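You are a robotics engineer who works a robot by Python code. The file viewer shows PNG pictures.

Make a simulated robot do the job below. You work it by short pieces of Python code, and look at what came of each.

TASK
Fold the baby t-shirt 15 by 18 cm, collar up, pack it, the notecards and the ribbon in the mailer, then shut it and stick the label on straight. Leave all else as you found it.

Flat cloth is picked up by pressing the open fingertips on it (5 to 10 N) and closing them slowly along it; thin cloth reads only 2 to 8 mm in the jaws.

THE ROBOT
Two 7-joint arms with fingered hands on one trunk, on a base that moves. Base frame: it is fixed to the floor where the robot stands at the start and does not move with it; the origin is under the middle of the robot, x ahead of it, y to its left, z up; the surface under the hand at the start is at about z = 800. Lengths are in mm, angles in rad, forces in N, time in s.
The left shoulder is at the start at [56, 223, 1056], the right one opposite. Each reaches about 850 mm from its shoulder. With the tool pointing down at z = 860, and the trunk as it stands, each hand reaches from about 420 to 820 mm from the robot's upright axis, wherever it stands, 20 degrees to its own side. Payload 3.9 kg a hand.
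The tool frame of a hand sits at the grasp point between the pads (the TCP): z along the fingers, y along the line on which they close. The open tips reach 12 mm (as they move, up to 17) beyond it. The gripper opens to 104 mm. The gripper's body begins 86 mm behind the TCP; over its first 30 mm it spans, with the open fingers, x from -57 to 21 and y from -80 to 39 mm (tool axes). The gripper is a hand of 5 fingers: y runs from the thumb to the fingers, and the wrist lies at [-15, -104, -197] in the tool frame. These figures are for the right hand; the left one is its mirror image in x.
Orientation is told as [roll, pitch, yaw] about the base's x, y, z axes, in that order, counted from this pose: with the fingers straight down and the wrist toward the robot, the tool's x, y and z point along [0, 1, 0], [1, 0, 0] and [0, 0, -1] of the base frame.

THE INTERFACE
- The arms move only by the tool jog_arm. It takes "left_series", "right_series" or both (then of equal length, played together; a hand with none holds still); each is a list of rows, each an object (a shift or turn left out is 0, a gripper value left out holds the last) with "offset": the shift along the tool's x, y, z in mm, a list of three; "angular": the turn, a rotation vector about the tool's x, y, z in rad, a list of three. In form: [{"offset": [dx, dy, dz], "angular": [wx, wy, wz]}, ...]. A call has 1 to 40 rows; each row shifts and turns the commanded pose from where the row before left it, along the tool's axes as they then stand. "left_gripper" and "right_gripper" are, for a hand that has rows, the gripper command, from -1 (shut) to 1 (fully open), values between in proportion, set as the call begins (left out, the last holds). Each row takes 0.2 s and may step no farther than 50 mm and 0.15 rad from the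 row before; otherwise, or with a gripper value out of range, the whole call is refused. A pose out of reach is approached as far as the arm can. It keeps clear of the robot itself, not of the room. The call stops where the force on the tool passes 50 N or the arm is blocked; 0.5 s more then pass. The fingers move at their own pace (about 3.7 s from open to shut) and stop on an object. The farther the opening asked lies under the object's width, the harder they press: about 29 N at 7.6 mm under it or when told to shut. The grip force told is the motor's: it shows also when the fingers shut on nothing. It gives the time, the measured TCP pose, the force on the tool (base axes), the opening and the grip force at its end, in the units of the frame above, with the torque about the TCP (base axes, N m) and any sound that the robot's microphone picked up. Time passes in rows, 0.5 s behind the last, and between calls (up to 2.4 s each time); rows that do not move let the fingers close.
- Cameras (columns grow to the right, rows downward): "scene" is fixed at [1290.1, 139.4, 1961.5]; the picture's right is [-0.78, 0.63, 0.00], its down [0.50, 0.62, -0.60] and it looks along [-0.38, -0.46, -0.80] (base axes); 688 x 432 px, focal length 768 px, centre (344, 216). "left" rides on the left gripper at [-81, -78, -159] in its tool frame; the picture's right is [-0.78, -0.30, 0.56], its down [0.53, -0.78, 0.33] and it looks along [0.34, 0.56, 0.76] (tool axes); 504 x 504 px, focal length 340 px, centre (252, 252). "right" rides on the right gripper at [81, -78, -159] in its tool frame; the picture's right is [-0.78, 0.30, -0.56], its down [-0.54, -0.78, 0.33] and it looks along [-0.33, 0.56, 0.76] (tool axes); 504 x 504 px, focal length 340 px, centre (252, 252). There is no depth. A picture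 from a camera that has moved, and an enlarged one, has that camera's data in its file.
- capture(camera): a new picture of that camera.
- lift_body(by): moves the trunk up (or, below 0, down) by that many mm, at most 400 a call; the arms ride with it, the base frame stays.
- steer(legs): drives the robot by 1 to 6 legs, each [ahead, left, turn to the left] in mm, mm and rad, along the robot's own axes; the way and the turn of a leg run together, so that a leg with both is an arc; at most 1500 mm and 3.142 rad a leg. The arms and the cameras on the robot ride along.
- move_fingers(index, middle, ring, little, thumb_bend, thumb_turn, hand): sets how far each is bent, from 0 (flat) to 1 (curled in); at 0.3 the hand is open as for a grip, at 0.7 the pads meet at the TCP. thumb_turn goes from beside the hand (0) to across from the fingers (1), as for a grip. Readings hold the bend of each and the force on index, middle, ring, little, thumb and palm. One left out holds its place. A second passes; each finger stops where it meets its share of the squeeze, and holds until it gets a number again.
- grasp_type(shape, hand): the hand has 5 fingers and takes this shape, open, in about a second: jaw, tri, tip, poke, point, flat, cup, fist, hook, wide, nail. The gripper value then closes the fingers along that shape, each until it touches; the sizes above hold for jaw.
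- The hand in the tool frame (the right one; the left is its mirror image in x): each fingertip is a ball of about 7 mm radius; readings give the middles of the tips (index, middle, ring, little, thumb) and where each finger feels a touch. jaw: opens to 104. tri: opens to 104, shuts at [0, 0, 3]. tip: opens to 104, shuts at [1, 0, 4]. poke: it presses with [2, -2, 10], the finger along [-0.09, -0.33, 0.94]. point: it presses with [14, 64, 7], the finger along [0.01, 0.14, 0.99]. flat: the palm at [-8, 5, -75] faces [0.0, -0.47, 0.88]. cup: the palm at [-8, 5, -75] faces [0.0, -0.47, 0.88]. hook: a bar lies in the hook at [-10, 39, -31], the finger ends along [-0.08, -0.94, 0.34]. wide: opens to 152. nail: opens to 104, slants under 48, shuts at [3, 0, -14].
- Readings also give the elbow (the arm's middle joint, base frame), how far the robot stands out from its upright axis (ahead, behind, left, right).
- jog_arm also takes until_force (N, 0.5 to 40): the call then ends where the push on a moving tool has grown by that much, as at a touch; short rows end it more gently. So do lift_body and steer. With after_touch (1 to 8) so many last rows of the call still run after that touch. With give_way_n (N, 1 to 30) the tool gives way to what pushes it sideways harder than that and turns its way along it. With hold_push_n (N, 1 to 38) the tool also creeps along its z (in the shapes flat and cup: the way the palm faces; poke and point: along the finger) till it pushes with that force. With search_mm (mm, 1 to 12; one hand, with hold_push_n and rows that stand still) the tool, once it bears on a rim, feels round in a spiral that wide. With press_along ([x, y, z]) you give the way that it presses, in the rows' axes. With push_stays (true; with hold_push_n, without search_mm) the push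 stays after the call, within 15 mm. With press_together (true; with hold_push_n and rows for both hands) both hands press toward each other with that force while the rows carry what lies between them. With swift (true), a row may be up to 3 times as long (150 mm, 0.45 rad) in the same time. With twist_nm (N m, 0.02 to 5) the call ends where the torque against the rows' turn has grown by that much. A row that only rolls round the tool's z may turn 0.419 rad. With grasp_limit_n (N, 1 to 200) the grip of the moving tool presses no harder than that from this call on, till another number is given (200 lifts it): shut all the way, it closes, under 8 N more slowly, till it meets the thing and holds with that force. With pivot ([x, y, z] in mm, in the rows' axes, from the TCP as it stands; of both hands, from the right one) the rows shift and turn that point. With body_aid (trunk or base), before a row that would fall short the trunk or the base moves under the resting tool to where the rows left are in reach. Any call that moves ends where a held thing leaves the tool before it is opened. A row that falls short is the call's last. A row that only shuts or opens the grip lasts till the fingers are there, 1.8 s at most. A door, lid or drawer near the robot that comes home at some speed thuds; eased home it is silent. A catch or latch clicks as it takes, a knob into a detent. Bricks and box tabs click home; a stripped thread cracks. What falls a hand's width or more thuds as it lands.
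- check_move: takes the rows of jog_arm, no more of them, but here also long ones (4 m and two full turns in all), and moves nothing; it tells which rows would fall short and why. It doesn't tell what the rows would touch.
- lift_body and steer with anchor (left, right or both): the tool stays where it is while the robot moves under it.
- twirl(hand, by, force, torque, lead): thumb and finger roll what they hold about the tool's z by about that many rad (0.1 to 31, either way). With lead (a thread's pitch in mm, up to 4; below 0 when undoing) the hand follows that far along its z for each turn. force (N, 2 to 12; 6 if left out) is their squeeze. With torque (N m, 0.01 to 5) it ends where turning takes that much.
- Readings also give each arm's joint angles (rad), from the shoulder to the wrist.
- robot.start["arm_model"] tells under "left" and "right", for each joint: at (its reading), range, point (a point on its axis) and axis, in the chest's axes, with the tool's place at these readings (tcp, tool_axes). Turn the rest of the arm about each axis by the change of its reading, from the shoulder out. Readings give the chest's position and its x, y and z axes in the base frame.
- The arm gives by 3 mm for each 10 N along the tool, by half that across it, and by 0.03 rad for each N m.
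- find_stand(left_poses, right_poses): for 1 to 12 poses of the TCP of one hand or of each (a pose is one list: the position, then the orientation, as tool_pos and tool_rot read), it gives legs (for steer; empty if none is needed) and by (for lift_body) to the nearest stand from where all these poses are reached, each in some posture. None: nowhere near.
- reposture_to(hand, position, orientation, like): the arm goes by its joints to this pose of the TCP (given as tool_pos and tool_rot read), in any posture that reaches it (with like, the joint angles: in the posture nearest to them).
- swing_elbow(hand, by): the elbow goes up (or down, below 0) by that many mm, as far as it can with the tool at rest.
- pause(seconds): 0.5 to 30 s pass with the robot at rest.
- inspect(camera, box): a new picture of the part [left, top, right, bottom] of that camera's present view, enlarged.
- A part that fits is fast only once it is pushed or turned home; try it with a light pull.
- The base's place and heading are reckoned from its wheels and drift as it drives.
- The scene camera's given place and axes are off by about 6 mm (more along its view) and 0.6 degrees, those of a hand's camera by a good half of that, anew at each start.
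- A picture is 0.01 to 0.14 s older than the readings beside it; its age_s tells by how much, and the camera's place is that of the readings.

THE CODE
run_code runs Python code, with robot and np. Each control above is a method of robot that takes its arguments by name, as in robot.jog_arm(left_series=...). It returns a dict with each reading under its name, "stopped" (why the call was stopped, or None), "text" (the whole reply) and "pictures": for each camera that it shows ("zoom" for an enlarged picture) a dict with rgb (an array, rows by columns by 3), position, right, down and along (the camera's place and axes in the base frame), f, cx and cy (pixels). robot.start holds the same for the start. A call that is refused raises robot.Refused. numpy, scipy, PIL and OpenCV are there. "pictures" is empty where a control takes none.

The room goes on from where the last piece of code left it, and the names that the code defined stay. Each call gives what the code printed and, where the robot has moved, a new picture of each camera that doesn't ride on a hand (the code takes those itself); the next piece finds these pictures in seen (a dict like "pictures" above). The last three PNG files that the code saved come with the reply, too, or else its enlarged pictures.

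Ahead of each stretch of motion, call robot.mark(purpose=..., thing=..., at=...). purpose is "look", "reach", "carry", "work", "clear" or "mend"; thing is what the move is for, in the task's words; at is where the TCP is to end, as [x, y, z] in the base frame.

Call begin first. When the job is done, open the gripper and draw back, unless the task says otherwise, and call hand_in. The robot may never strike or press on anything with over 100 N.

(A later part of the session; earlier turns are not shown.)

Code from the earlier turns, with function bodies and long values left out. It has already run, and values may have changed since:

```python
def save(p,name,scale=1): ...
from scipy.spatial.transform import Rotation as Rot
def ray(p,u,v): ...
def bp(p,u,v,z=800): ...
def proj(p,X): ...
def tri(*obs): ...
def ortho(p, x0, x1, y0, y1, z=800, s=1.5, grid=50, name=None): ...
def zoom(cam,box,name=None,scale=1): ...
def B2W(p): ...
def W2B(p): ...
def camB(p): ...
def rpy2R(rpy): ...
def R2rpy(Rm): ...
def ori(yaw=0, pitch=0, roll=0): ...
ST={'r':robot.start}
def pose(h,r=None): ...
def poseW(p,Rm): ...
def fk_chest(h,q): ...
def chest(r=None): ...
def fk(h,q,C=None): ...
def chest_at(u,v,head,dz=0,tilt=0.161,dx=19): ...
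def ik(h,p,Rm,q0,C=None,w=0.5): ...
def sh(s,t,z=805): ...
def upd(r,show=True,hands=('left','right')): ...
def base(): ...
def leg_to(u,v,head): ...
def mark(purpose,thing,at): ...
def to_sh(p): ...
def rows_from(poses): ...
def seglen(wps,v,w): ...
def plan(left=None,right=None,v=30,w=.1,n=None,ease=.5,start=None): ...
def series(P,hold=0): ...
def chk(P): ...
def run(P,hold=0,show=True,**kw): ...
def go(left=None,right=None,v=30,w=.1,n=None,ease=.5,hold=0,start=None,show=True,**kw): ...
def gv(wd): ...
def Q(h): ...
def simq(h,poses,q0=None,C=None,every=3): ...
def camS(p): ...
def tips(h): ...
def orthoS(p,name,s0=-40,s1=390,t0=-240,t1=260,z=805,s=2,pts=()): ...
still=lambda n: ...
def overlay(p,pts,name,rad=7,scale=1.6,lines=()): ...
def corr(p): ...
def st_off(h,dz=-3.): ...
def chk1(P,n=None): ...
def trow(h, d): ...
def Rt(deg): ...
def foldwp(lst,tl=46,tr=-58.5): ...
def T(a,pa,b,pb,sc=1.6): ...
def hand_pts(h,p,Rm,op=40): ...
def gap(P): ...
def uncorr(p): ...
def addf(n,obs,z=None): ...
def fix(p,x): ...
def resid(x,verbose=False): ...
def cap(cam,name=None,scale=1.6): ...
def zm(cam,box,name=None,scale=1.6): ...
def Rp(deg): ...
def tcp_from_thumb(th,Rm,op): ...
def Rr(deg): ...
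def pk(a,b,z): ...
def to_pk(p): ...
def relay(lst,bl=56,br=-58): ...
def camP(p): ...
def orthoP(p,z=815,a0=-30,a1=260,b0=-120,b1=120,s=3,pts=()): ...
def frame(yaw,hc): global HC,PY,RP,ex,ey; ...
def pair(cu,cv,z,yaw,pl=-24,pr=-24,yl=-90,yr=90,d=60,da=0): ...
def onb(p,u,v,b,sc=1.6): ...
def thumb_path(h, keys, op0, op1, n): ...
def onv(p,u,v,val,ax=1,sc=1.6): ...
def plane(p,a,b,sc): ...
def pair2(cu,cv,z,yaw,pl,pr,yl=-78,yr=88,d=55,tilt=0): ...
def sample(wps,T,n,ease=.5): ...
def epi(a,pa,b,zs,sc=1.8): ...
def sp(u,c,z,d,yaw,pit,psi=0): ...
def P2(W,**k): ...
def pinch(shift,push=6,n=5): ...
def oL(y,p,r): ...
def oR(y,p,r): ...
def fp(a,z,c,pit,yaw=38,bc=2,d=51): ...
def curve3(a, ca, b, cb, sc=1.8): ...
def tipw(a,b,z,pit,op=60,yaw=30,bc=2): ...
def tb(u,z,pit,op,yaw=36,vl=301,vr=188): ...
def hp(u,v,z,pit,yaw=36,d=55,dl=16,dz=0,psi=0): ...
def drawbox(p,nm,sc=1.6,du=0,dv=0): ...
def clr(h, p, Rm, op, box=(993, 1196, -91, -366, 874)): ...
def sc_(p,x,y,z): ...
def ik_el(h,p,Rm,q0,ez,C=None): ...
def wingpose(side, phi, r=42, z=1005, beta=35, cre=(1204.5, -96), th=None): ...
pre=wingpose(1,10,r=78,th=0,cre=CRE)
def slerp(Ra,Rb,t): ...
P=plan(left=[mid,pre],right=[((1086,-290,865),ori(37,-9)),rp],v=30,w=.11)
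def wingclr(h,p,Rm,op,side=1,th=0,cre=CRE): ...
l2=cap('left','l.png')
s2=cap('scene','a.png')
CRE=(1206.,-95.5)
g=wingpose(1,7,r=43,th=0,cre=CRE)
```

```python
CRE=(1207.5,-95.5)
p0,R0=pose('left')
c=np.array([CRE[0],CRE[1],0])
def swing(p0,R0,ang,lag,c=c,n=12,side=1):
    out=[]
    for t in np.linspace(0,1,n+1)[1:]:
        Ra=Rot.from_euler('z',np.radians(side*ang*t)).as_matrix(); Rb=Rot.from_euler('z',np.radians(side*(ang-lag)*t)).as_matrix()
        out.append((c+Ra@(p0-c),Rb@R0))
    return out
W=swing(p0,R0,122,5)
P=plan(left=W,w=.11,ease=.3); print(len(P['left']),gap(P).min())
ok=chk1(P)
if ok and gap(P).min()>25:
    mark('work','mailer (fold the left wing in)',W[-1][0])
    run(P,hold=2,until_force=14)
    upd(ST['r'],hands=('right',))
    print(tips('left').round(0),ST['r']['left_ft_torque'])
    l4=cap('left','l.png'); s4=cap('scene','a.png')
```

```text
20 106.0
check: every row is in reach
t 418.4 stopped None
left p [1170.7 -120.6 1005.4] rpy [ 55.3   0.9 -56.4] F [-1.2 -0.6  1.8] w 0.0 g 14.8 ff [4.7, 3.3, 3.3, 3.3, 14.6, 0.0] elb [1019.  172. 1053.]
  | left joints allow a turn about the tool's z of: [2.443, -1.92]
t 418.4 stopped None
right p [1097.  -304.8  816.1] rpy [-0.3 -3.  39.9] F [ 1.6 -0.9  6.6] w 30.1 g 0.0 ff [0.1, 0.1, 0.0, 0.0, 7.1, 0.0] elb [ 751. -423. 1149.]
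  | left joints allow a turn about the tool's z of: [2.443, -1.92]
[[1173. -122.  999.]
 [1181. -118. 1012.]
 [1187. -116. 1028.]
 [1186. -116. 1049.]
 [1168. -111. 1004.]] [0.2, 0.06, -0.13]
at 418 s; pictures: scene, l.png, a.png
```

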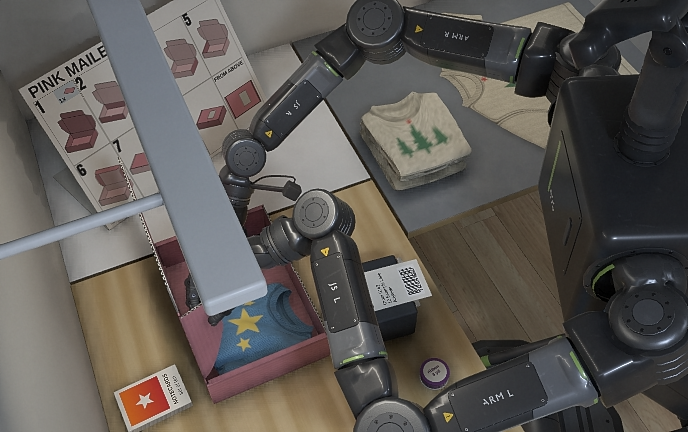

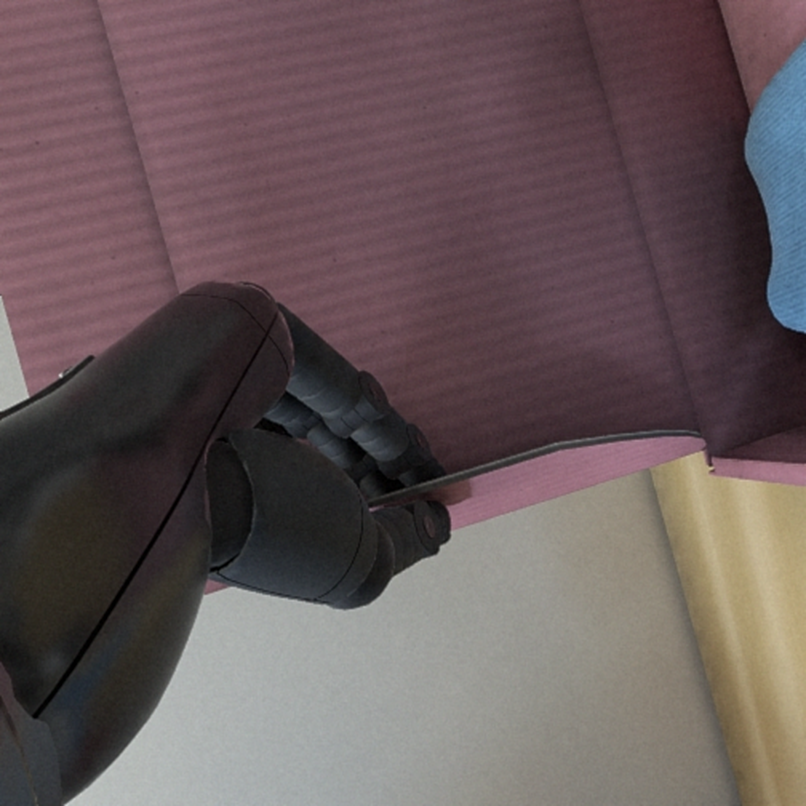

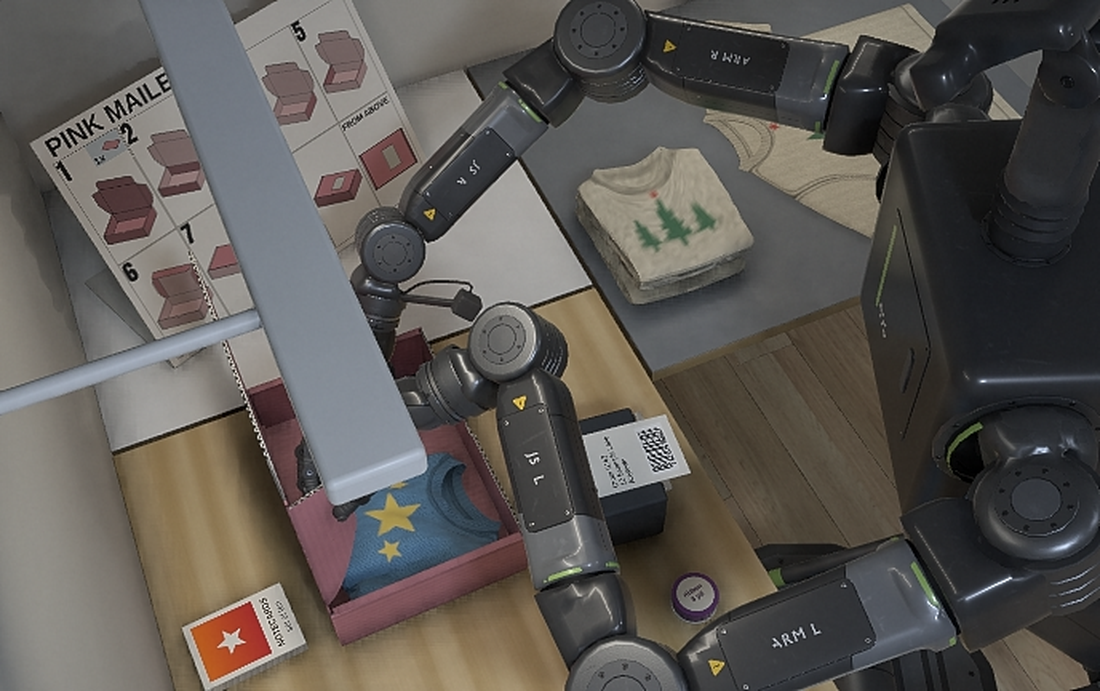

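```python
p0,R0=pose('left')
a=np.radians(118); w=np.array([-np.sin(a),np.cos(a),0]); n=np.array([np.cos(a),np.sin(a),0])
p1=p0+9*n+7*w; p2=p0+20*n+52*w+[0,0,4]
mark('clear','mailer (left wing)',p2)
P={'left':[(p0+(p1-p0)*t,R0) for t in (0.05,.2,.45,.75,1.)]+plan(left=[(p2,slerp(R0,ori(-80,-3),.12))],start={'left':(p1,R0)},n=4)['left']}
run(P,left_gripper=gv(44))
l5=cap('left','l.png'); s5=cap('scene','a.png'); r5=cap('right','r.png')
print(tips('left').round(0))
```

```text
t 420.8 stopped None
left p [1117.3 -126.8 1009. ] rpy [ 48.5   1.4 -59. ] F [ 1.1 -0.4 -0.8] w 44.5 g 0.0 ff [0.1, 0.0, 0.0, 0.0, 0.1, 0.1] elb [1014.  163. 1044.]
  | left joints allow a turn about the tool's z of: [2.793, -1.745]
[[1131. -152. 1001.]
 [1141. -146. 1013.]
 [1149. -142. 1030.]
 [1151. -146. 1048.]
 [1104. -100. 1008.]]
at 421 s; pictures: scene, l.png, a.png, r.png
```

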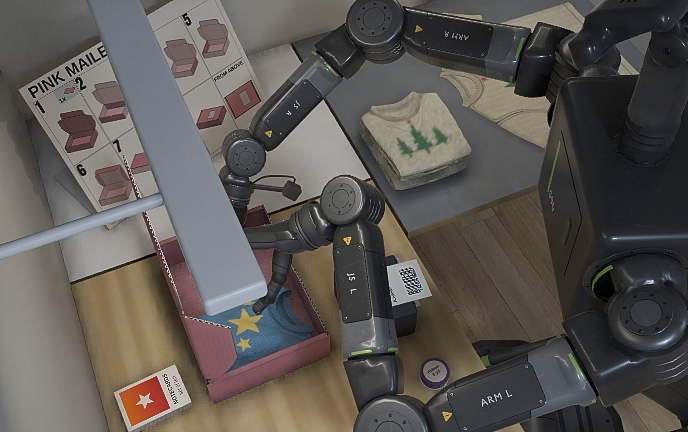

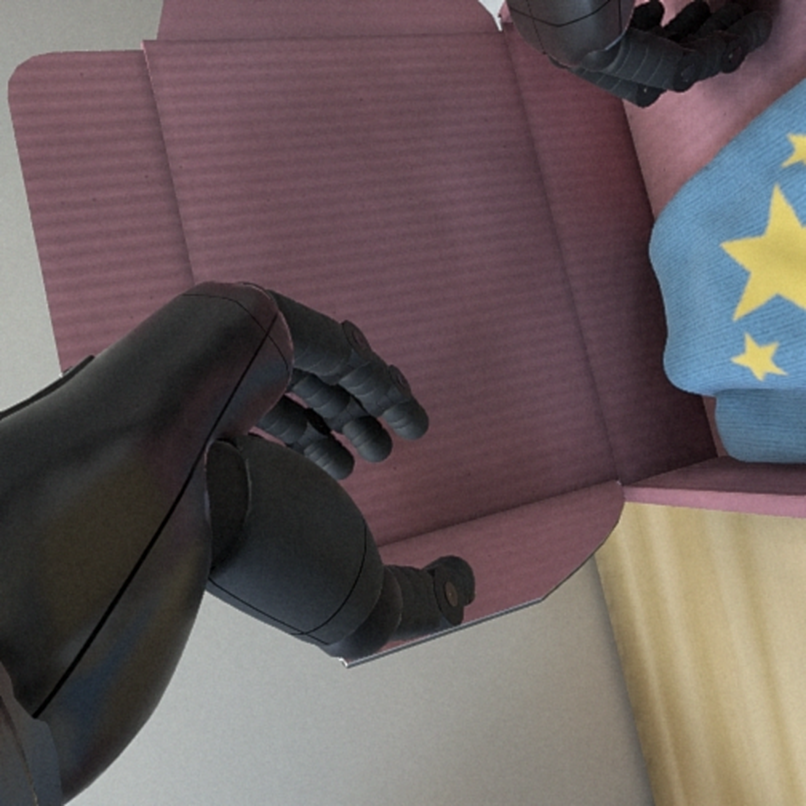

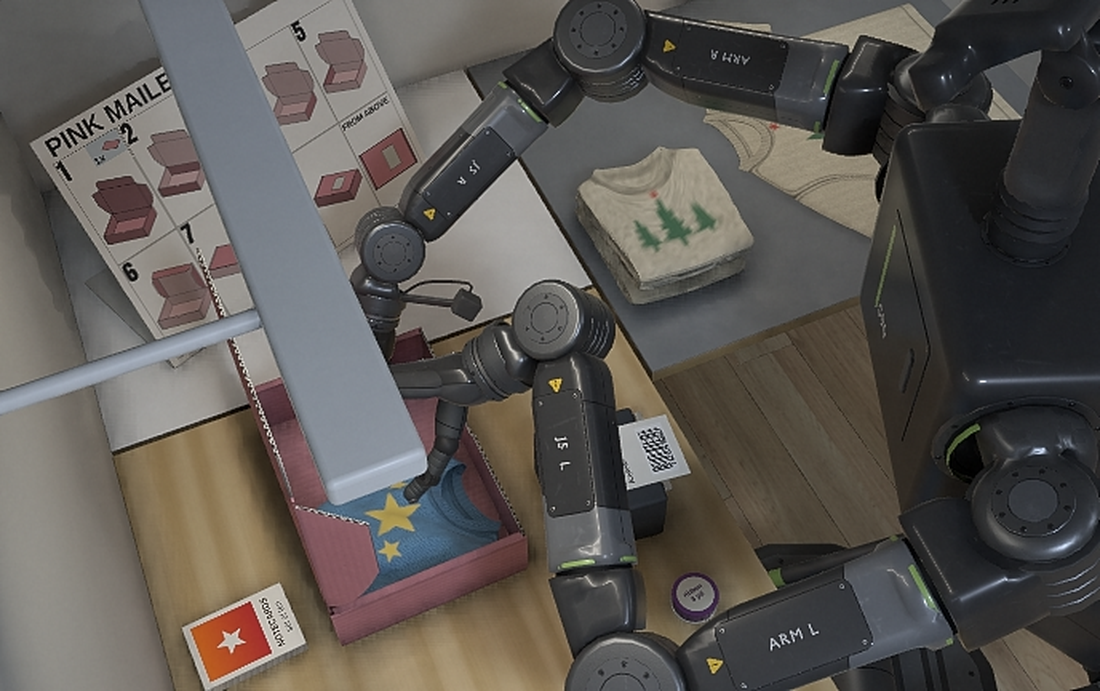

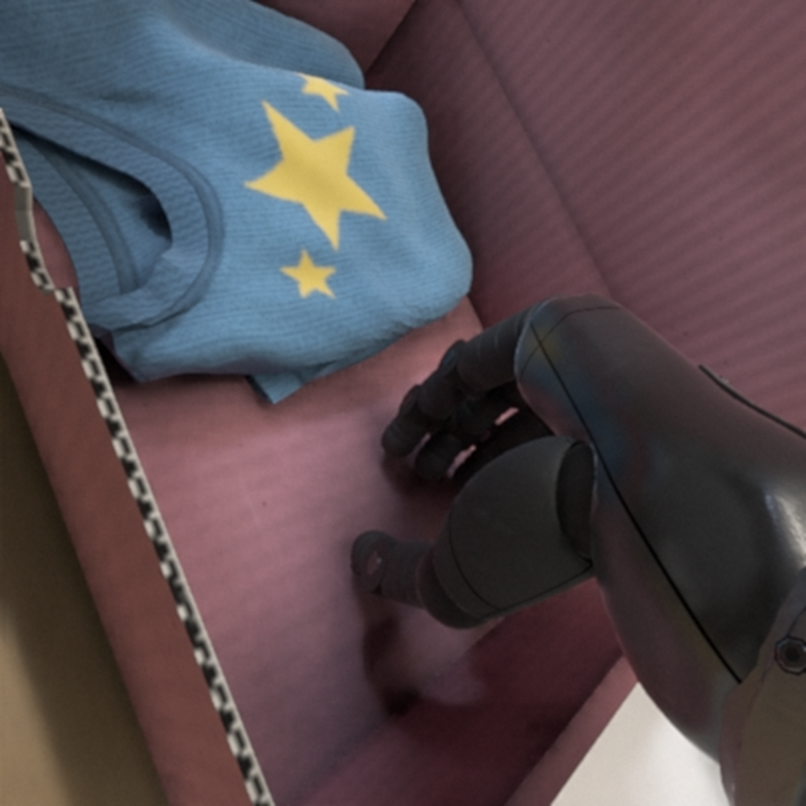

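```python
print('wing corner',T(l5,(346,664),s5,(366,524)),T(l5,(545,601),s5,(378,570)))
print('lid top-left',T(l5,(215,603),s5,(295,506)) )
print('hinge left',sc_(l5,620,485,874).round(1),'hinge right',sc_(l5,500,32,874).round(1))
print('lid top right', onv(l5,145,41,1207,0).round(1),onv(l5,145,41,-368,1).round(1),'flap top',onv(l5,9,90,1208,0).round(1),onv(l5,60,350,1208,0).round(1))
print('right wing',[onv(l5,x,y,1206,0).round(0) for x,y in [(160,38),(165,0),(478,0),(497,25)]])
print('scene',sc_(s5,366,524,1047).round(1),sc_(s5,295,506,1068).round(1),sc_(s5,208,272,1130).round(0))
```

```text
wing corner (array([1152.05,  -60.56, 1038.73]), [np.float64(8.392320372406196), np.float64(8.392320372406184)]) (array([1152.38,  -59.42,  951.26]), [np.float64(7.518185469501079), np.float64(7.518185469500944)])
lid top-left (array([1201.26,  -82.11, 1083.18]), [np.float64(14.279807909633327), np.float64(14.27980790963351)])
hinge left [1200.  -95.  874.] hinge right [1205. -367.  874.]
lid top right [1207.  -369.3 1070. ] [1205.3 -368.  1069.9] flap top [1208.  -347.6 1133.8] [1208.  -221.8 1133.8]
right wing [array([1206., -370., 1063.]), array([1206., -390., 1056.]), array([1206., -389.,  882.]), array([1206., -373.,  874.])]
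scene [1150.  -47. 1047.] [1200.  -75. 1068.] [1202. -295. 1130.]
at 421 s; pictures: none, as the robot has not moved
```

```python
CRE=(1206.,-95.5)
def segd(a0,a1,b0,b1):
    t=np.linspace(0,1,12)[:,None]; A=a0+(a1-a0)*t; B=b0+(b1-b0)*t
    return np.linalg.norm(A[:,None]-B[None],axis=2).min()
def armpts(h,P,C=None,q=None):
    q=Q(h) if q is None else q; out=[]
    for p,Rm in P:
        q,e,er=ik(h,p,Rm,q,C,w=2); pts=fk(h,q,C)[2]
        S=[np.r_[pts[1]+(pts[3]-pts[1])*t,58] for t in np.linspace(.2,1,6)]+[np.r_[pts[3]+(pts[5]-pts[3])*t,48] for t in np.linspace(.15,1,6)]
        out.append((np.vstack([np.array(S),hand_pts(h,p,Rm,70)]),q,e))
    return out
def gap2(P,C=None,q=None):
    n=len(next(iter(P.values())))
    A={h:armpts(h,P.get(h,[pose(h)]*n),C,(q or {}).get(h)) for h in('left','right')}
    return np.array([round((np.linalg.norm(a[0][:,None,:3]-b[0][None,:,:3],axis=2)-a[0][:,None,3]-b[0][None,:,3]).min()) for a,b in zip(A['left'],A['right'])])
def lidclr(h,p,Rm,op,u=1206.):
    H=hand_pts(h,p,Rm,op); d=np.c_[H[:,0]-u,np.maximum(0,np.maximum(H[:,1]+92,-371-H[:,1])),np.maximum(0,H[:,2]-1134)]
    return (np.linalg.norm(d,axis=1)-H[:,3]).min()
def boxclr(h,p,Rm,op,b):
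    H=hand_pts(h,p,Rm,op); lo=np.array(b[0::2]);hi=np.array(b[1::2])
    return (np.linalg.norm(np.maximum(0,np.maximum(lo-H[:,:3],H[:,:3]-hi)),axis=1)-H[:,3]).min()
print('disp',[sc_(s2,x,y,z).round(0) for x,y,z in [(566,557,801),(665,535,801),(534,433,872),(630,408,872),(565,525,872),(668,500,872)]])
DISP=(825,958,-190,-58,801,877)
RC=ori(-87,-4)
pl,Rl=pose('left'); pr,Rr=pose('right')
W=[(((1100,-60,1000),slerp(Rl,RC,.25)),((1092,-300,880),ori(42,-4))),
   (((1135,30,965),slerp(Rl,RC,.65)),((1060,-285,925),ori(45,-4))),
   (((1215,40,930),slerp(Rl,RC,.95)),((960,-200,935),ori(48,-3))),
   (((1268,-10,910),RC),((885,-70,925),ori(50,-2))),
   (((1277,-75,900),RC),((860,12,905),ori(50,0)))]
P=P2(W,v=34,w=.11); print(len(P['left']))
print('wing',[round(wingclr('left',p,Rm,90,th=60,cre=CRE)) for p,Rm in P['left']])
print('lid',[round(lidclr('left',p,Rm,90)) for p,Rm in P['left']])
print('wall',min(1365-(hand_pts('left',p,Rm)[:,0]+hand_pts('left',p,Rm)[:,3]).max() for p,Rm in P['left']))
print('R box',[int(clr('right',p,Rm,60,(1003,1204,-95,-367,874)).min()) for p,Rm in P['right']])
print('R disp',[round(boxclr('right',p,Rm,70,DISP)) for p,Rm in P['right']])
print(gap2(P)); chk1(P); simq('right',P['right'],every=6);simq('left',P['left'],every=6)
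```

```text
disp [array([956., -64., 801.]), array([849., -45., 801.]), array([ 942., -176.,  872.]), array([ 836., -164.,  872.]), array([957., -64., 872.]), array([850., -47., 872.])]
18
wing [56, 52, 45, 31, 4, 1, 19, 19, 28, 47, 58, 58, 54, 51, 50, 52, 52, 50]
lid [35, 43, 50, 54, 54, 53, 57, 55, 57, 54, 56, 54, 51, 50, 50, 52, 51, 50]
wall 27.093689284193715
R box [12, 12, 23, 32, 38, 48, 48, 44, 48, 53, 53, 58, 66, 75, 90, 107, 124, 139]
R disp [120, 134, 150, 163, 159, 153, 143, 124, 90, 57, 48, 44, 42, 38, 35, 29, 28, 36]
[115 118 123 136 157 175 192 194 200 221 233 245 256 237 200 169 139 117]
check: every row is in reach
right 0 [1097. -305.  817.] [ 1.61  0.43 -2.12  1.13 -0.67  0.53  2.17] 0.0 0.0 elb [ 752. -423. 1148.] wr [1018. -389. 1008.]
right 6 [1066. -288.  922.] [ 1.87  0.54 -2.15  1.4  -0.69  0.6   2.27] 0.0 0.0 elb [ 717. -444. 1222.] wr [ 993. -382. 1112.]
right 12 [ 908. -120.  930.] [ 2.34  0.27 -2.54  2.2  -0.08 -0.07  2.08] 0.2 0.001 elb [ 721. -359. 1358.] wr [ 846. -215. 1123.]
right 17 [860.  12. 905.] [ 2.36 -0.17 -2.33  2.27  0.16 -0.38  2.24] 0.0 0.0 elb [ 780. -225. 1366.] wr [ 804.  -78. 1102.]
left 0 [1117. -127. 1009.] [ 1.22  0.29 -1.14  1.88  0.22 -1.84  0.17] 0.0 0.0 elb [1016.  163. 1043.] wr [ 947. -111. 1153.]
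left 6 [1129.   25.  970.] [ 0.88  0.87 -0.61  2.07  1.03 -1.42 -0.16] 0.0 0.0 elb [ 974.  368. 1023.] wr [1055.  111. 1163.]
left 12 [1254.   16.  916.] [ 1.06  0.62 -0.58  1.13  1.4  -1.41 -0.88] 0.0 0.0 elb [1009.  284. 1029.] wr [1260.  133. 1107.]
left 17 [1277.  -75.  900.] [ 1.22  0.36 -0.66  0.74  1.33 -1.32 -0.98] 0.0 0.0 elb [1024.  192. 1054.] wr [1286.   44. 1089.]
at 421 s; pictures: scene
```

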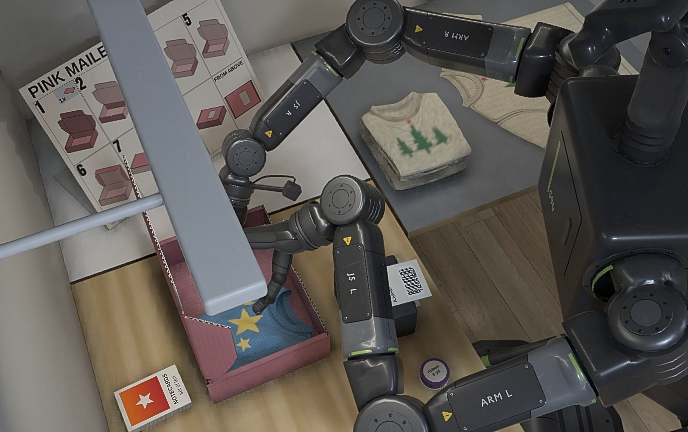

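```python
W=[(((1085,-60,1000),slerp(Rl,RC,.25)),((1092,-300,880),ori(42,-4))),
   (((1112,35,965),slerp(Rl,RC,.65)),((1060,-285,925),ori(45,-4))),
   (((1210,50,930),slerp(Rl,RC,.95)),((960,-200,935),ori(48,-3))),
   (((1268,-10,910),RC),((885,-70,925),ori(50,-2))),
   (((1277,-75,900),RC),((860,12,905),ori(50,0)))]
P=P2(W,v=34,w=.11); print(len(P['left']))
wc=[round(wingclr('left',p,Rm,90,th=60,cre=CRE)) for p,Rm in P['left']]; print(wc)
if min(wc)>=15 and chk1(P):
    mark('reach','notecards (left hand), ribbon (right hand)',W[-1][0][0])
    run(P,left_gripper=gv(94),right_gripper=gv(68),grasp_limit_n=15)
    print(Q('left'),Q('right'))
    l6=cap('left','l.png'); r6=cap('right','r.png'); s6=cap('scene','a.png')
```

```text
18
[56, 56, 52, 37, 17, 14, 23, 35, 32, 52, 64, 63, 57, 52, 50, 53, 52, 50]
at 421 s; pictures: none, as the robot has not moved
```

```python
if chk1(P):
    mark('reach','notecards (left hand), ribbon (right hand)',W[-1][0][0])
    run(P,left_gripper=gv(94),right_gripper=gv(68),grasp_limit_n=15)
    print(Q('left'),Q('right'))
    l6=cap('left','l.png'); r6=cap('right','r.png'); s6=cap('scene','a.png')
```

```text
check: every row is in reach
t 424.8 stopped None
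left p [1277.7  -74.3  899.9] rpy [ -0.   -3.9 -87.1] F [ 0.6  0.1 -0.8] w 93.6 g 0.1 ff [0.0, 0.0, 0.0, 0.0, 0.0, 0.1] elb [1023.  193. 1058.]
right p [858.3  13.  902.2] rpy [-0.1 -0.1 50. ] F [-0.  -0.3  0. ] w 70.4 g 0.1 ff [0.0, 0.0, 0.0, 0.1, 0.0, 0.0] elb [ 781. -230. 1361.]
  | left joints allow a turn about the tool's z of: [0.175, -2.618]
  | right joints allow a turn about the tool's z of: [0.349, -2.618]
[ 1.23  0.37 -0.69  0.73  1.36 -1.31 -0.99] [ 2.33 -0.16 -2.32  2.27  0.21 -0.4   2.18]
at 425 s; pictures: scene, l.png, r.png, a.png
```

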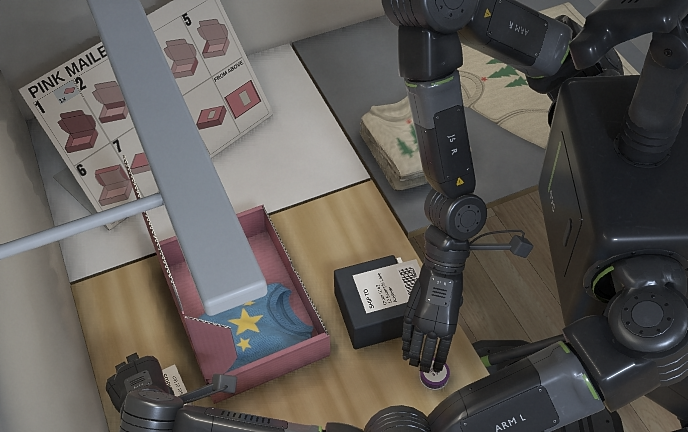

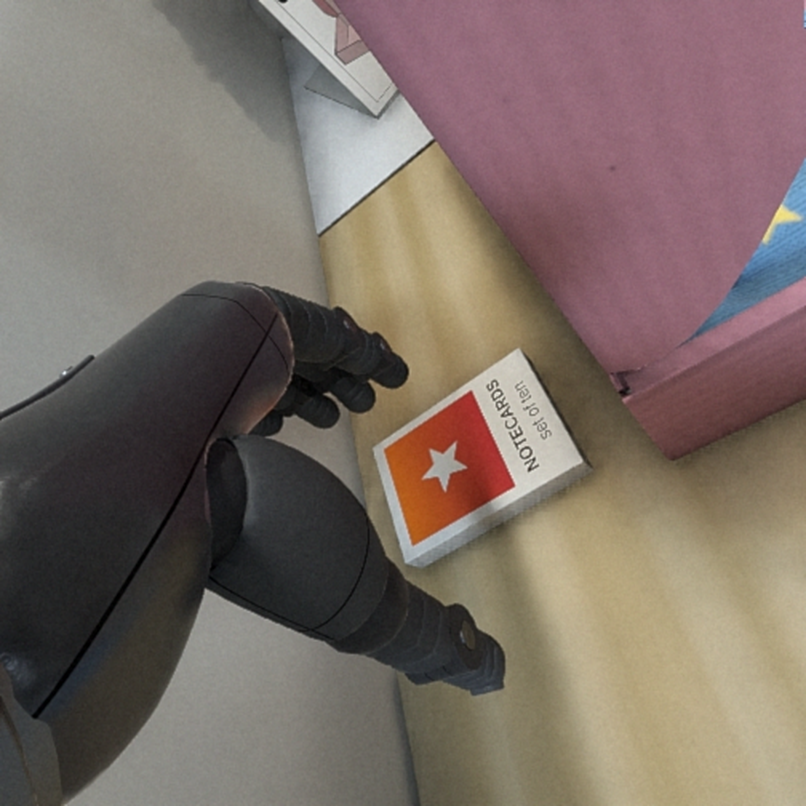

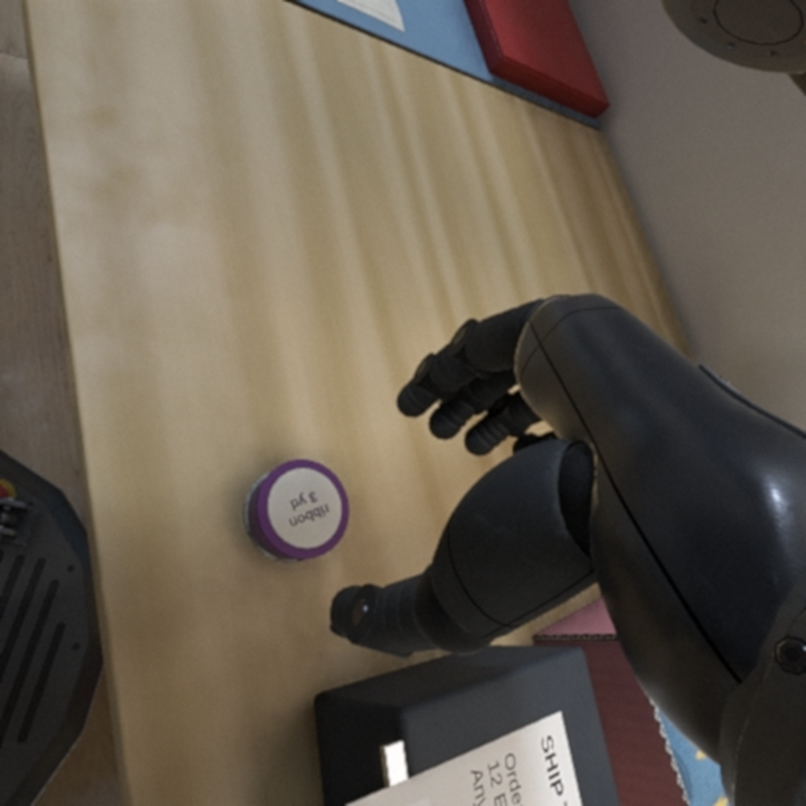

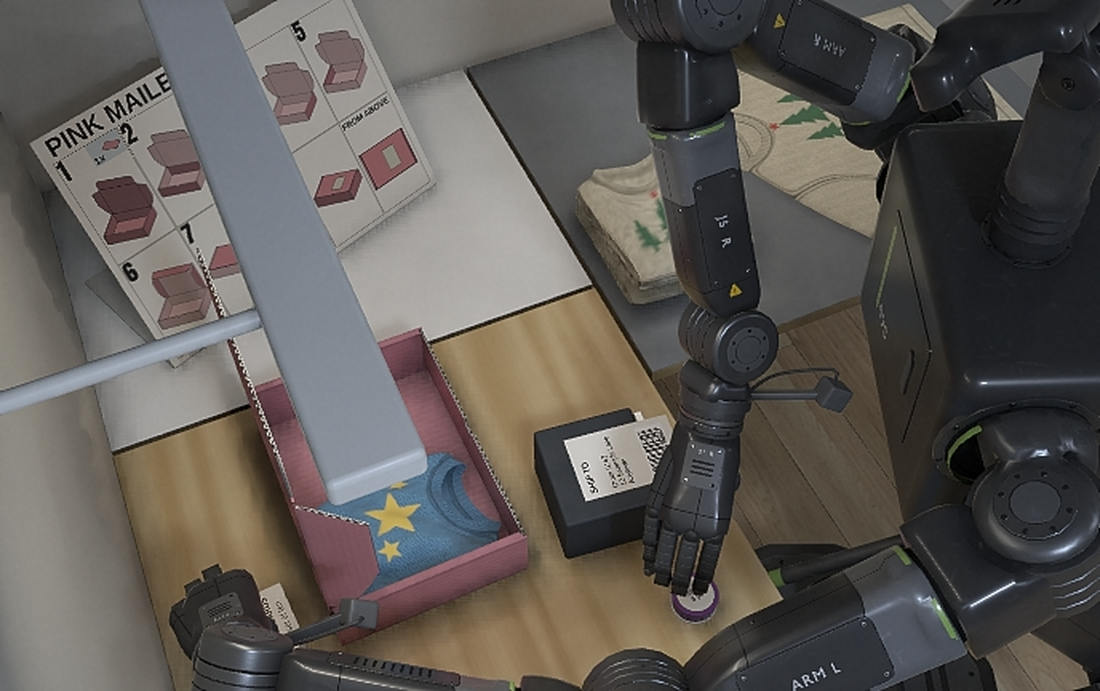

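```python
cs=np.array([sc_(l6,x,y,819) for x,y in [(519,348),(585,461),(406,560),(373,449)]]); print(cs.round(1),cs.mean(0).round(1))
print('bottom',sc_(l6,592,467,801).round(1),sc_(l6,419,568,801).round(1))
d=(cs[2]+cs[3]-cs[0]-cs[1])/2; print('len',np.linalg.norm(d),'yaw',np.degrees(np.arctan2(d[1],d[0])),'w',np.linalg.norm(cs[0]-cs[1]),np.linalg.norm(cs[2]-cs[3]))
print('box corner',sc_(l6,672,459,801).round(1))
print('ribbon',sc_(r6,303,509,819).round(1),[sc_(r6,x,y,819).round(0) for x,y in [(257,509),(349,509),(303,460),(303,559)]])
print('disp',[sc_(r6,x,y,z).round(0) for x,y,z in [(314,695,801),(405,712,872),(583,648,872),(560,712,875),(345,804,875)]])
print('wing',[sc_(l6,x,y,z).round(0) for x,y,z in [(690,340,896),(735,285,920),(806,160,957)]])
```

```text
[[1241. -168.  819.]
 [1236.  -95.  819.]
 [1338.  -90.  819.]
 [1343. -161.  819.]] [1289.5 -128.5  819. ]
bottom [1237.  -98.  801.] [1342.  -90.  801.]
len 102.17631819555841 yaw 3.3664606634298013 w 73.17103251970687 71.17583859709698
box corner [1205.  -86.  801.]
ribbon [862.  22. 819.] [array([839.,  27., 819.]), array([886.,  17., 819.]), array([868.,  46., 819.]), array([856.,  -0., 819.])]
disp [array([855., -61., 801.]), array([857., -63., 872.]), array([962., -76., 872.]), array([931., -93., 875.]), array([825., -78., 875.])]
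wing [array([1181.,  -79.,  896.]), array([1169.,  -73.,  920.]), array([1156.,  -65.,  957.])]
at 425 s; pictures: none, as the robot has not moved
```

```python
mark('reach','notecards (left hand), ribbon (right hand)',(1279,-129.5,817))
upd(robot.lift_body(by=-50))
print(chest(),Q('left'),Q('right'))
RC=ori(-86.6,-3.5); RR=ori(50,0)
xr=RR[:,0]; rg=np.array([862,22,815.])+2.5*xr
W=[(((1279,-115,843),RC),((rg[0],rg[1],845),RR)),(((1279,-129.5,832),RC),((rg[0],rg[1],832),RR)),(((1279,-129.5,817.5),RC),(rg+[0,0,1],RR))]
P=P2(W,v=16)
print(len(P['left']),'wing',[round(wingclr('left',p,Rm,94,th=60,cre=CRE)) for p,Rm in P['left']],'disp',[round(boxclr('right',p,Rm,70,(853,962,-195,-60,801,875))) for p,Rm in P['right']],[round(boxclr('right',p,Rm,70,(815,940,-180,-76,873,877))) for p,Rm in P['right']],gap2(P).min())
chk1(P); print(tips('left').round(0),tips('right').round(0))
```

```text
t 426.0 stopped None
left p [1278.   -74.3  851.1] rpy [ -0.1  -4.1 -87. ] F [ 0.7 -0.3 -0.9] w 93.6 g 0.1 ff [0.1, 0.1, 0.0, 0.0, 0.0, 0.1] elb [1023.  180.  972.]
right p [857.7  13.2 852.5] rpy [ 0.4  0.1 50.1] F [ 0.1 -0.2 -0.3] w 70.4 g 0.1 ff [0.0, 0.0, 0.1, 0.0, 0.1, 0.1] elb [ 815. -349. 1185.]
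(array([ 597.83,   27.69, 1111.1 ]), array([[ 0.9 ,  0.42,  0.09],
       [-0.42,  0.91, -0.04],
       [-0.1 , -0.  ,  0.99]])) [ 1.16  0.32 -0.38  0.88  1.1  -1.45 -0.96] [ 1.93  0.13 -1.99  2.31  0.83 -0.76  1.24]
6 wing [52, 50, 35, 20, 16, 15] disp [35, 36, 38, 37, 35, 35] [34, 38, 41, 41, 40, 41] 81
check: every row is in reach
[[1275. -128.  851.]
 [1292. -128.  851.]
 [1309. -127.  855.]
 [1323. -124.  872.]
 [1275.  -19.  844.]] [[880.  48. 848.]
 [892.  38. 848.]
 [905.  27. 852.]
 [918.  18. 864.]
 [831. -19. 849.]]
at 426 s; pictures: scene
```

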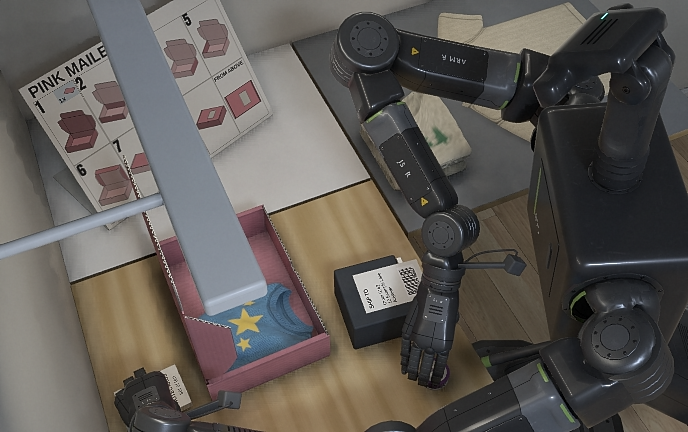

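```python
RC=ori(-86.6,-3)
W=[(((1279,-115,843),RC),((rg[0],rg[1],845),RR)),(((1279,-129.5,832),RC),((rg[0],rg[1],832),RR)),(((1279,-129.5,816.8),RC),(rg+[0,0,0.5],RR))]
P=P2(W,v=14)
r=run(P,left_gripper=gv(92),right_gripper=gv(66))
print(tips('left').round(0),tips('right').round(0))
if not r['stopped'] and max(abs(np.array(r['left_contact_force'])).max(),abs(np.array(r['right_contact_force'])).max())<3:
    upd(robot.jog_arm(left_series=still(3),right_series=still(3),left_gripper=-1,right_gripper=-1,grasp_limit_n=14))
    print(tips('left').round(0),tips('right').round(0))
l7=cap('left','l.png'); r7=cap('right','r.png')
```

```text
t 427.6 stopped None
left p [1279.1 -129.6  814.8] rpy [  0.   -2.9 -86.6] F [ 0.8 -0.2 -0.8] w 92.5 g 0.0 ff [0.1, 0.1, 0.0, 0.1, 0.1, 0.0] elb [1020.  132.  987.]
right p [860.7  23.6 815.1] rpy [ 0.   0.1 50.1] F [-0.2 -0.7 -0.1] w 69.0 g 0.1 ff [0.0, 0.1, 0.0, 0.0, 0.0, 0.0] elb [ 829. -338. 1145.]
  | left joints allow a turn about the tool's z of: [0.175, -2.269]
  | right joints allow a turn about the tool's z of: [1.92, -0.698]
[[1276. -184.  814.]
 [1294. -183.  814.]
 [1310. -180.  818.]
 [1325. -179.  834.]
 [1275.  -77.  809.]] [[881.  58. 811.]
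 [895.  48. 810.]
 [908.  37. 815.]
 [922.  29. 828.]
 [835.  -7. 812.]]
t 429.9 stopped None
left p [1279.  -129.6  815.2] rpy [  0.   -2.9 -86.6] F [ 0.8 -0.4 -0.5] w 70.1 g 14.0 ff [8.2, 3.9, 1.5, 0.0, 13.3, 0.0] elb [1020.  132.  987.]
right p [860.4  23.4 814.9] rpy [ 0.  0. 50.] F [-0.  -0.3  0. ] w 38.7 g 9.7 ff [5.8, 4.4, 0.0, 0.0, 10.0, 0.0] elb [ 829. -338. 1144.]
  | left joints allow a turn about the tool's z of: [0.175, -2.269]
  | right joints allow a turn about the tool's z of: [1.92, -0.698]
[[1276. -170.  813.]
 [1292. -170.  814.]
 [1309. -169.  817.]
 [1325. -178.  833.]
 [1276.  -86.  810.]] [[871.  46. 811.]
 [885.  36. 811.]
 [893.  20. 815.]
 [907.  11. 827.]
 [840.   0. 812.]]
at 430 s; pictures: scene, l.png, r.png
```

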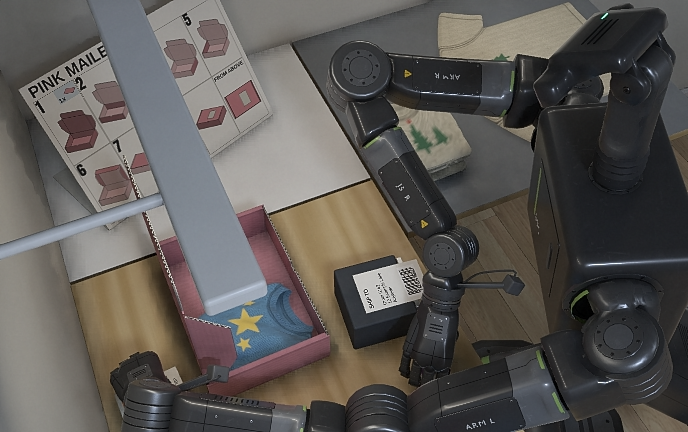

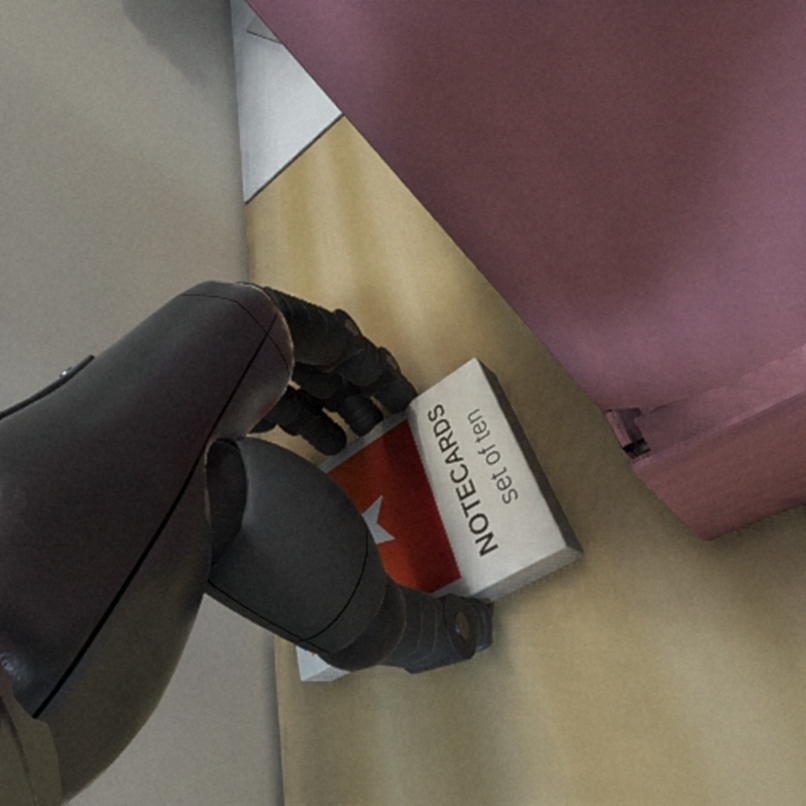

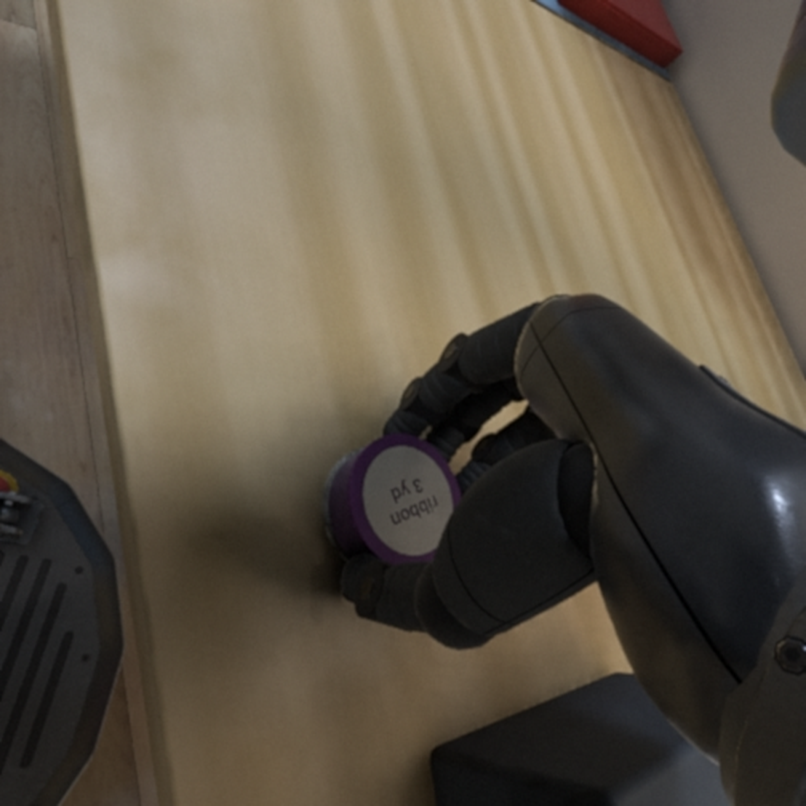

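```python
print('shirt edge',[sc_(r5,x,y,z).round(0) for x,y,z in [(135,381,810),(245,376,812),(275,403,806),(340,362,810),(420,325,812),(466,297,815)]])
BOX=(1003,1205,-95,-367,874)
RP=ori(-80,-4)
W=[(((1279,-122,836),RC),((860,20,850),RR)),
   (((1268,-20,870),RC),((852,0,905),ori(52,0))),
   (((1210,42,905),RC),((850,-90,925),ori(56,0))),
   (((1105,35,915),ori(-82,-3)),((865,-210,925),ori(62,0))),
   (((1070,-70,915),ori(-78,-3)),((885,-295,920),ori(68,0))),
   (((1078,-220,912),ori(-78,-4)),((893,-310,917),ori(70,0))),
   (((1112,-290,897),RP),((900,-315,915),ori(72,0)))]
P=P2(W,v=36,w=.1); print(len(P['left']))
def armwing(h,P,th,side=1,cre=CRE,C=None):
    out=[(7,876),(27,896),(45,928),(55,957),(61,1000),(61,1030),(47,1047),(1,1064)]
    t=np.radians(th); w=np.array([-np.sin(t),side*np.cos(t)])
    pts=np.array([[cre[0]+w[0]*r*f,cre[1]+w[1]*r*f,z] for r,z in out for f in np.linspace(0,1,5)])
    return [round((np.linalg.norm(H[:,None,:3]-pts[None],axis=2)-H[:,None,3]).min()) for H,q,e in armpts(h,P,C)]
print('wing',armwing('left',P['left'],60))
print('lid',[round(lidclr('left',p,Rm,72)) for p,Rm in P['left']])
def cardclr(p,Rm):
    pts=np.array([p+Rm@np.array([x,y,14]) for x in np.linspace(-42,62,6) for y in (-36,0,36)])
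    lo=np.array([1001,-378,801]);hi=np.array([1208,-85,874]); return np.linalg.norm(np.maximum(0,np.maximum(lo-pts,pts-hi)),axis=1).min()
print('cards-box',[round(cardclr(*x)) for x in P['left']])
print('R disp',[round(boxclr('right',p+[0,0,-5],Rm,45,(815,962,-195,-60,801,877))) for p,Rm in P['right']])
print(gap2(P)); chk1(P)
Pd=plan(left=[((1117,-294,819),RP)],start={'left':P['left'][-1]},n=5)
print('down',armwing('left',P['left']+Pd['left'],60)[-5:],[clr('left',p,Rm,66,BOX) for p,Rm in Pd['left']])
```

```text
shirt edge [array([1029., -241.,  810.]), array([1062., -248.,  812.]), array([1072., -258.,  806.]), array([1103., -250.,  810.]), array([1151., -242.,  812.]), array([1187., -233.,  815.])]
21
wing [13, 17, 21, 40, 49, 51, 56, 64, 49, 42, 44, 31, 22, 28, 41, 58, 64, 59, 54, 51, 46]
lid [21, 24, 33, 51, 48, 49, 53, 65, 68, 70, 81, 78, 70, 72, 71, 69, 66, 63, 54, 42, 31]
cards-box [27, 27, 27, 28, 26, 32, 58, 86, 90, 88, 84, 64, 30, 27, 25, 24, 23, 21, 17, 12, 7]
R disp [24, 31, 33, 40, 37, 33, 25, 32, 33, 33, 33, 37, 60, 72, 77, 80, 82, 83, 85, 86, 87]
[ 92  82  78  84  97 116 151 208 253 229 216 209 185 157 133 116 108 106  95  82  74]
check: every row is in reach
down [45, 46, 46, 47, 47] [array([ 94.,  30., 135.,  35.]), array([ 93.,  30., 131.,  29.]), array([ 92.,  29., 127.,  25.]), array([ 89.,  27., 124.,  20.]), array([ 87.,  26., 119.,  10.]), array([ 76.,  25., 109.,   9.])]
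at 430 s; pictures: scene
```

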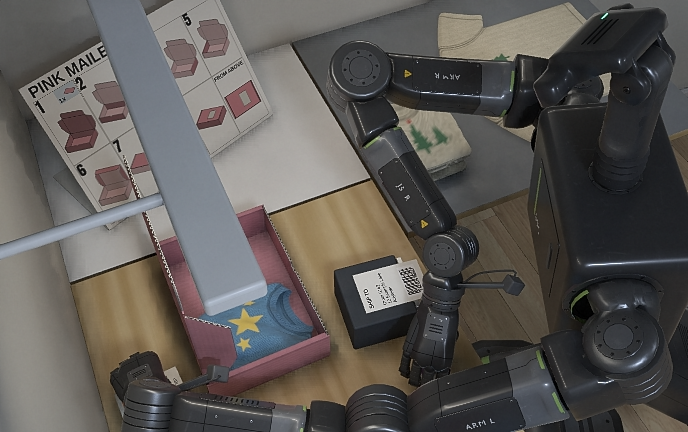

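```python
mark('carry','notecards (and ribbon)',(1117,-297,819))
run(P,hold=0)
print(Q('left'),Q('right'))
l8=cap('left','l.png'); r8=cap('right','r.png'); s8=cap('scene','a.png')
```

```text
Traceback (most recent call last):
  File "code178", line 2, in <module>
    run(P,hold=0)
    ~~~^^^^^^^^^^
  File "code11", line 39, in run
    return upd(robot.jog_arm(**series(P,hold),**kw),show,hands=tuple(P))
               ~~~~~~~~~~~~~^^^^^^^^^^^^^^^^^^^^^^^
Refused: row 12 steps farther than a row can; nothing moved
at 430 s; pictures: scene
```

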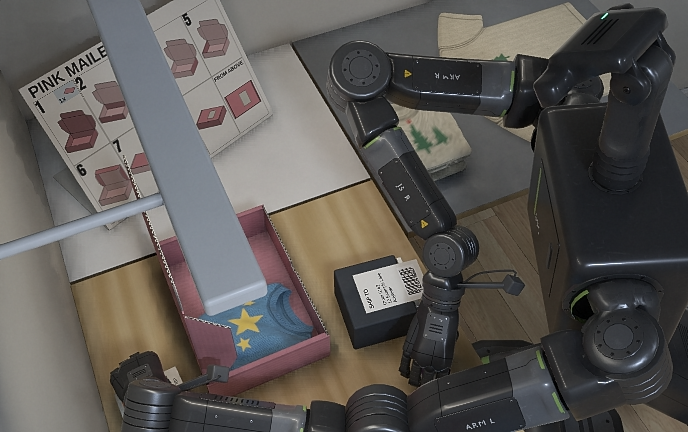

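```python
P=P2(W,v=30,w=.1); print(len(P['left']))
run(P,hold=0)
print(Q('left'),Q('right'))
l8=cap('left','l.png'); r8=cap('right','r.png'); s8=cap('scene','a.png')
```

```text
25
t 436.0 stopped None
left p [1111.1 -290.2  897.1] rpy [  0.1  -4.  -79.9] F [ 0.6 -0.4 -1.1] w 69.8 g 13.7 ff [8.3, 4.1, 1.5, 0.0, 13.8, 0.0] elb [998.  90. 973.]
right p [ 898.5 -315.3  914.3] rpy [-0.5 -0.1 71.8] F [-0.4 -0.1 -0.6] w 37.3 g 10.0 ff [5.4, 4.0, 0.1, 0.1, 9.2, 0.0] elb [ 594. -509. 1168.]
  | left joints allow a turn about the tool's z of: [0.873, -1.92]
  | right joints allow a turn about the tool's z of: [3.665, -2.443]
[ 1.2   0.05 -0.79  1.23  0.91 -1.3  -0.15] [ 2.02  0.99 -2.01  1.87  2.29 -1.   -1.1 ]
at 436 s; pictures: scene, l.png, r.png, a.png
```

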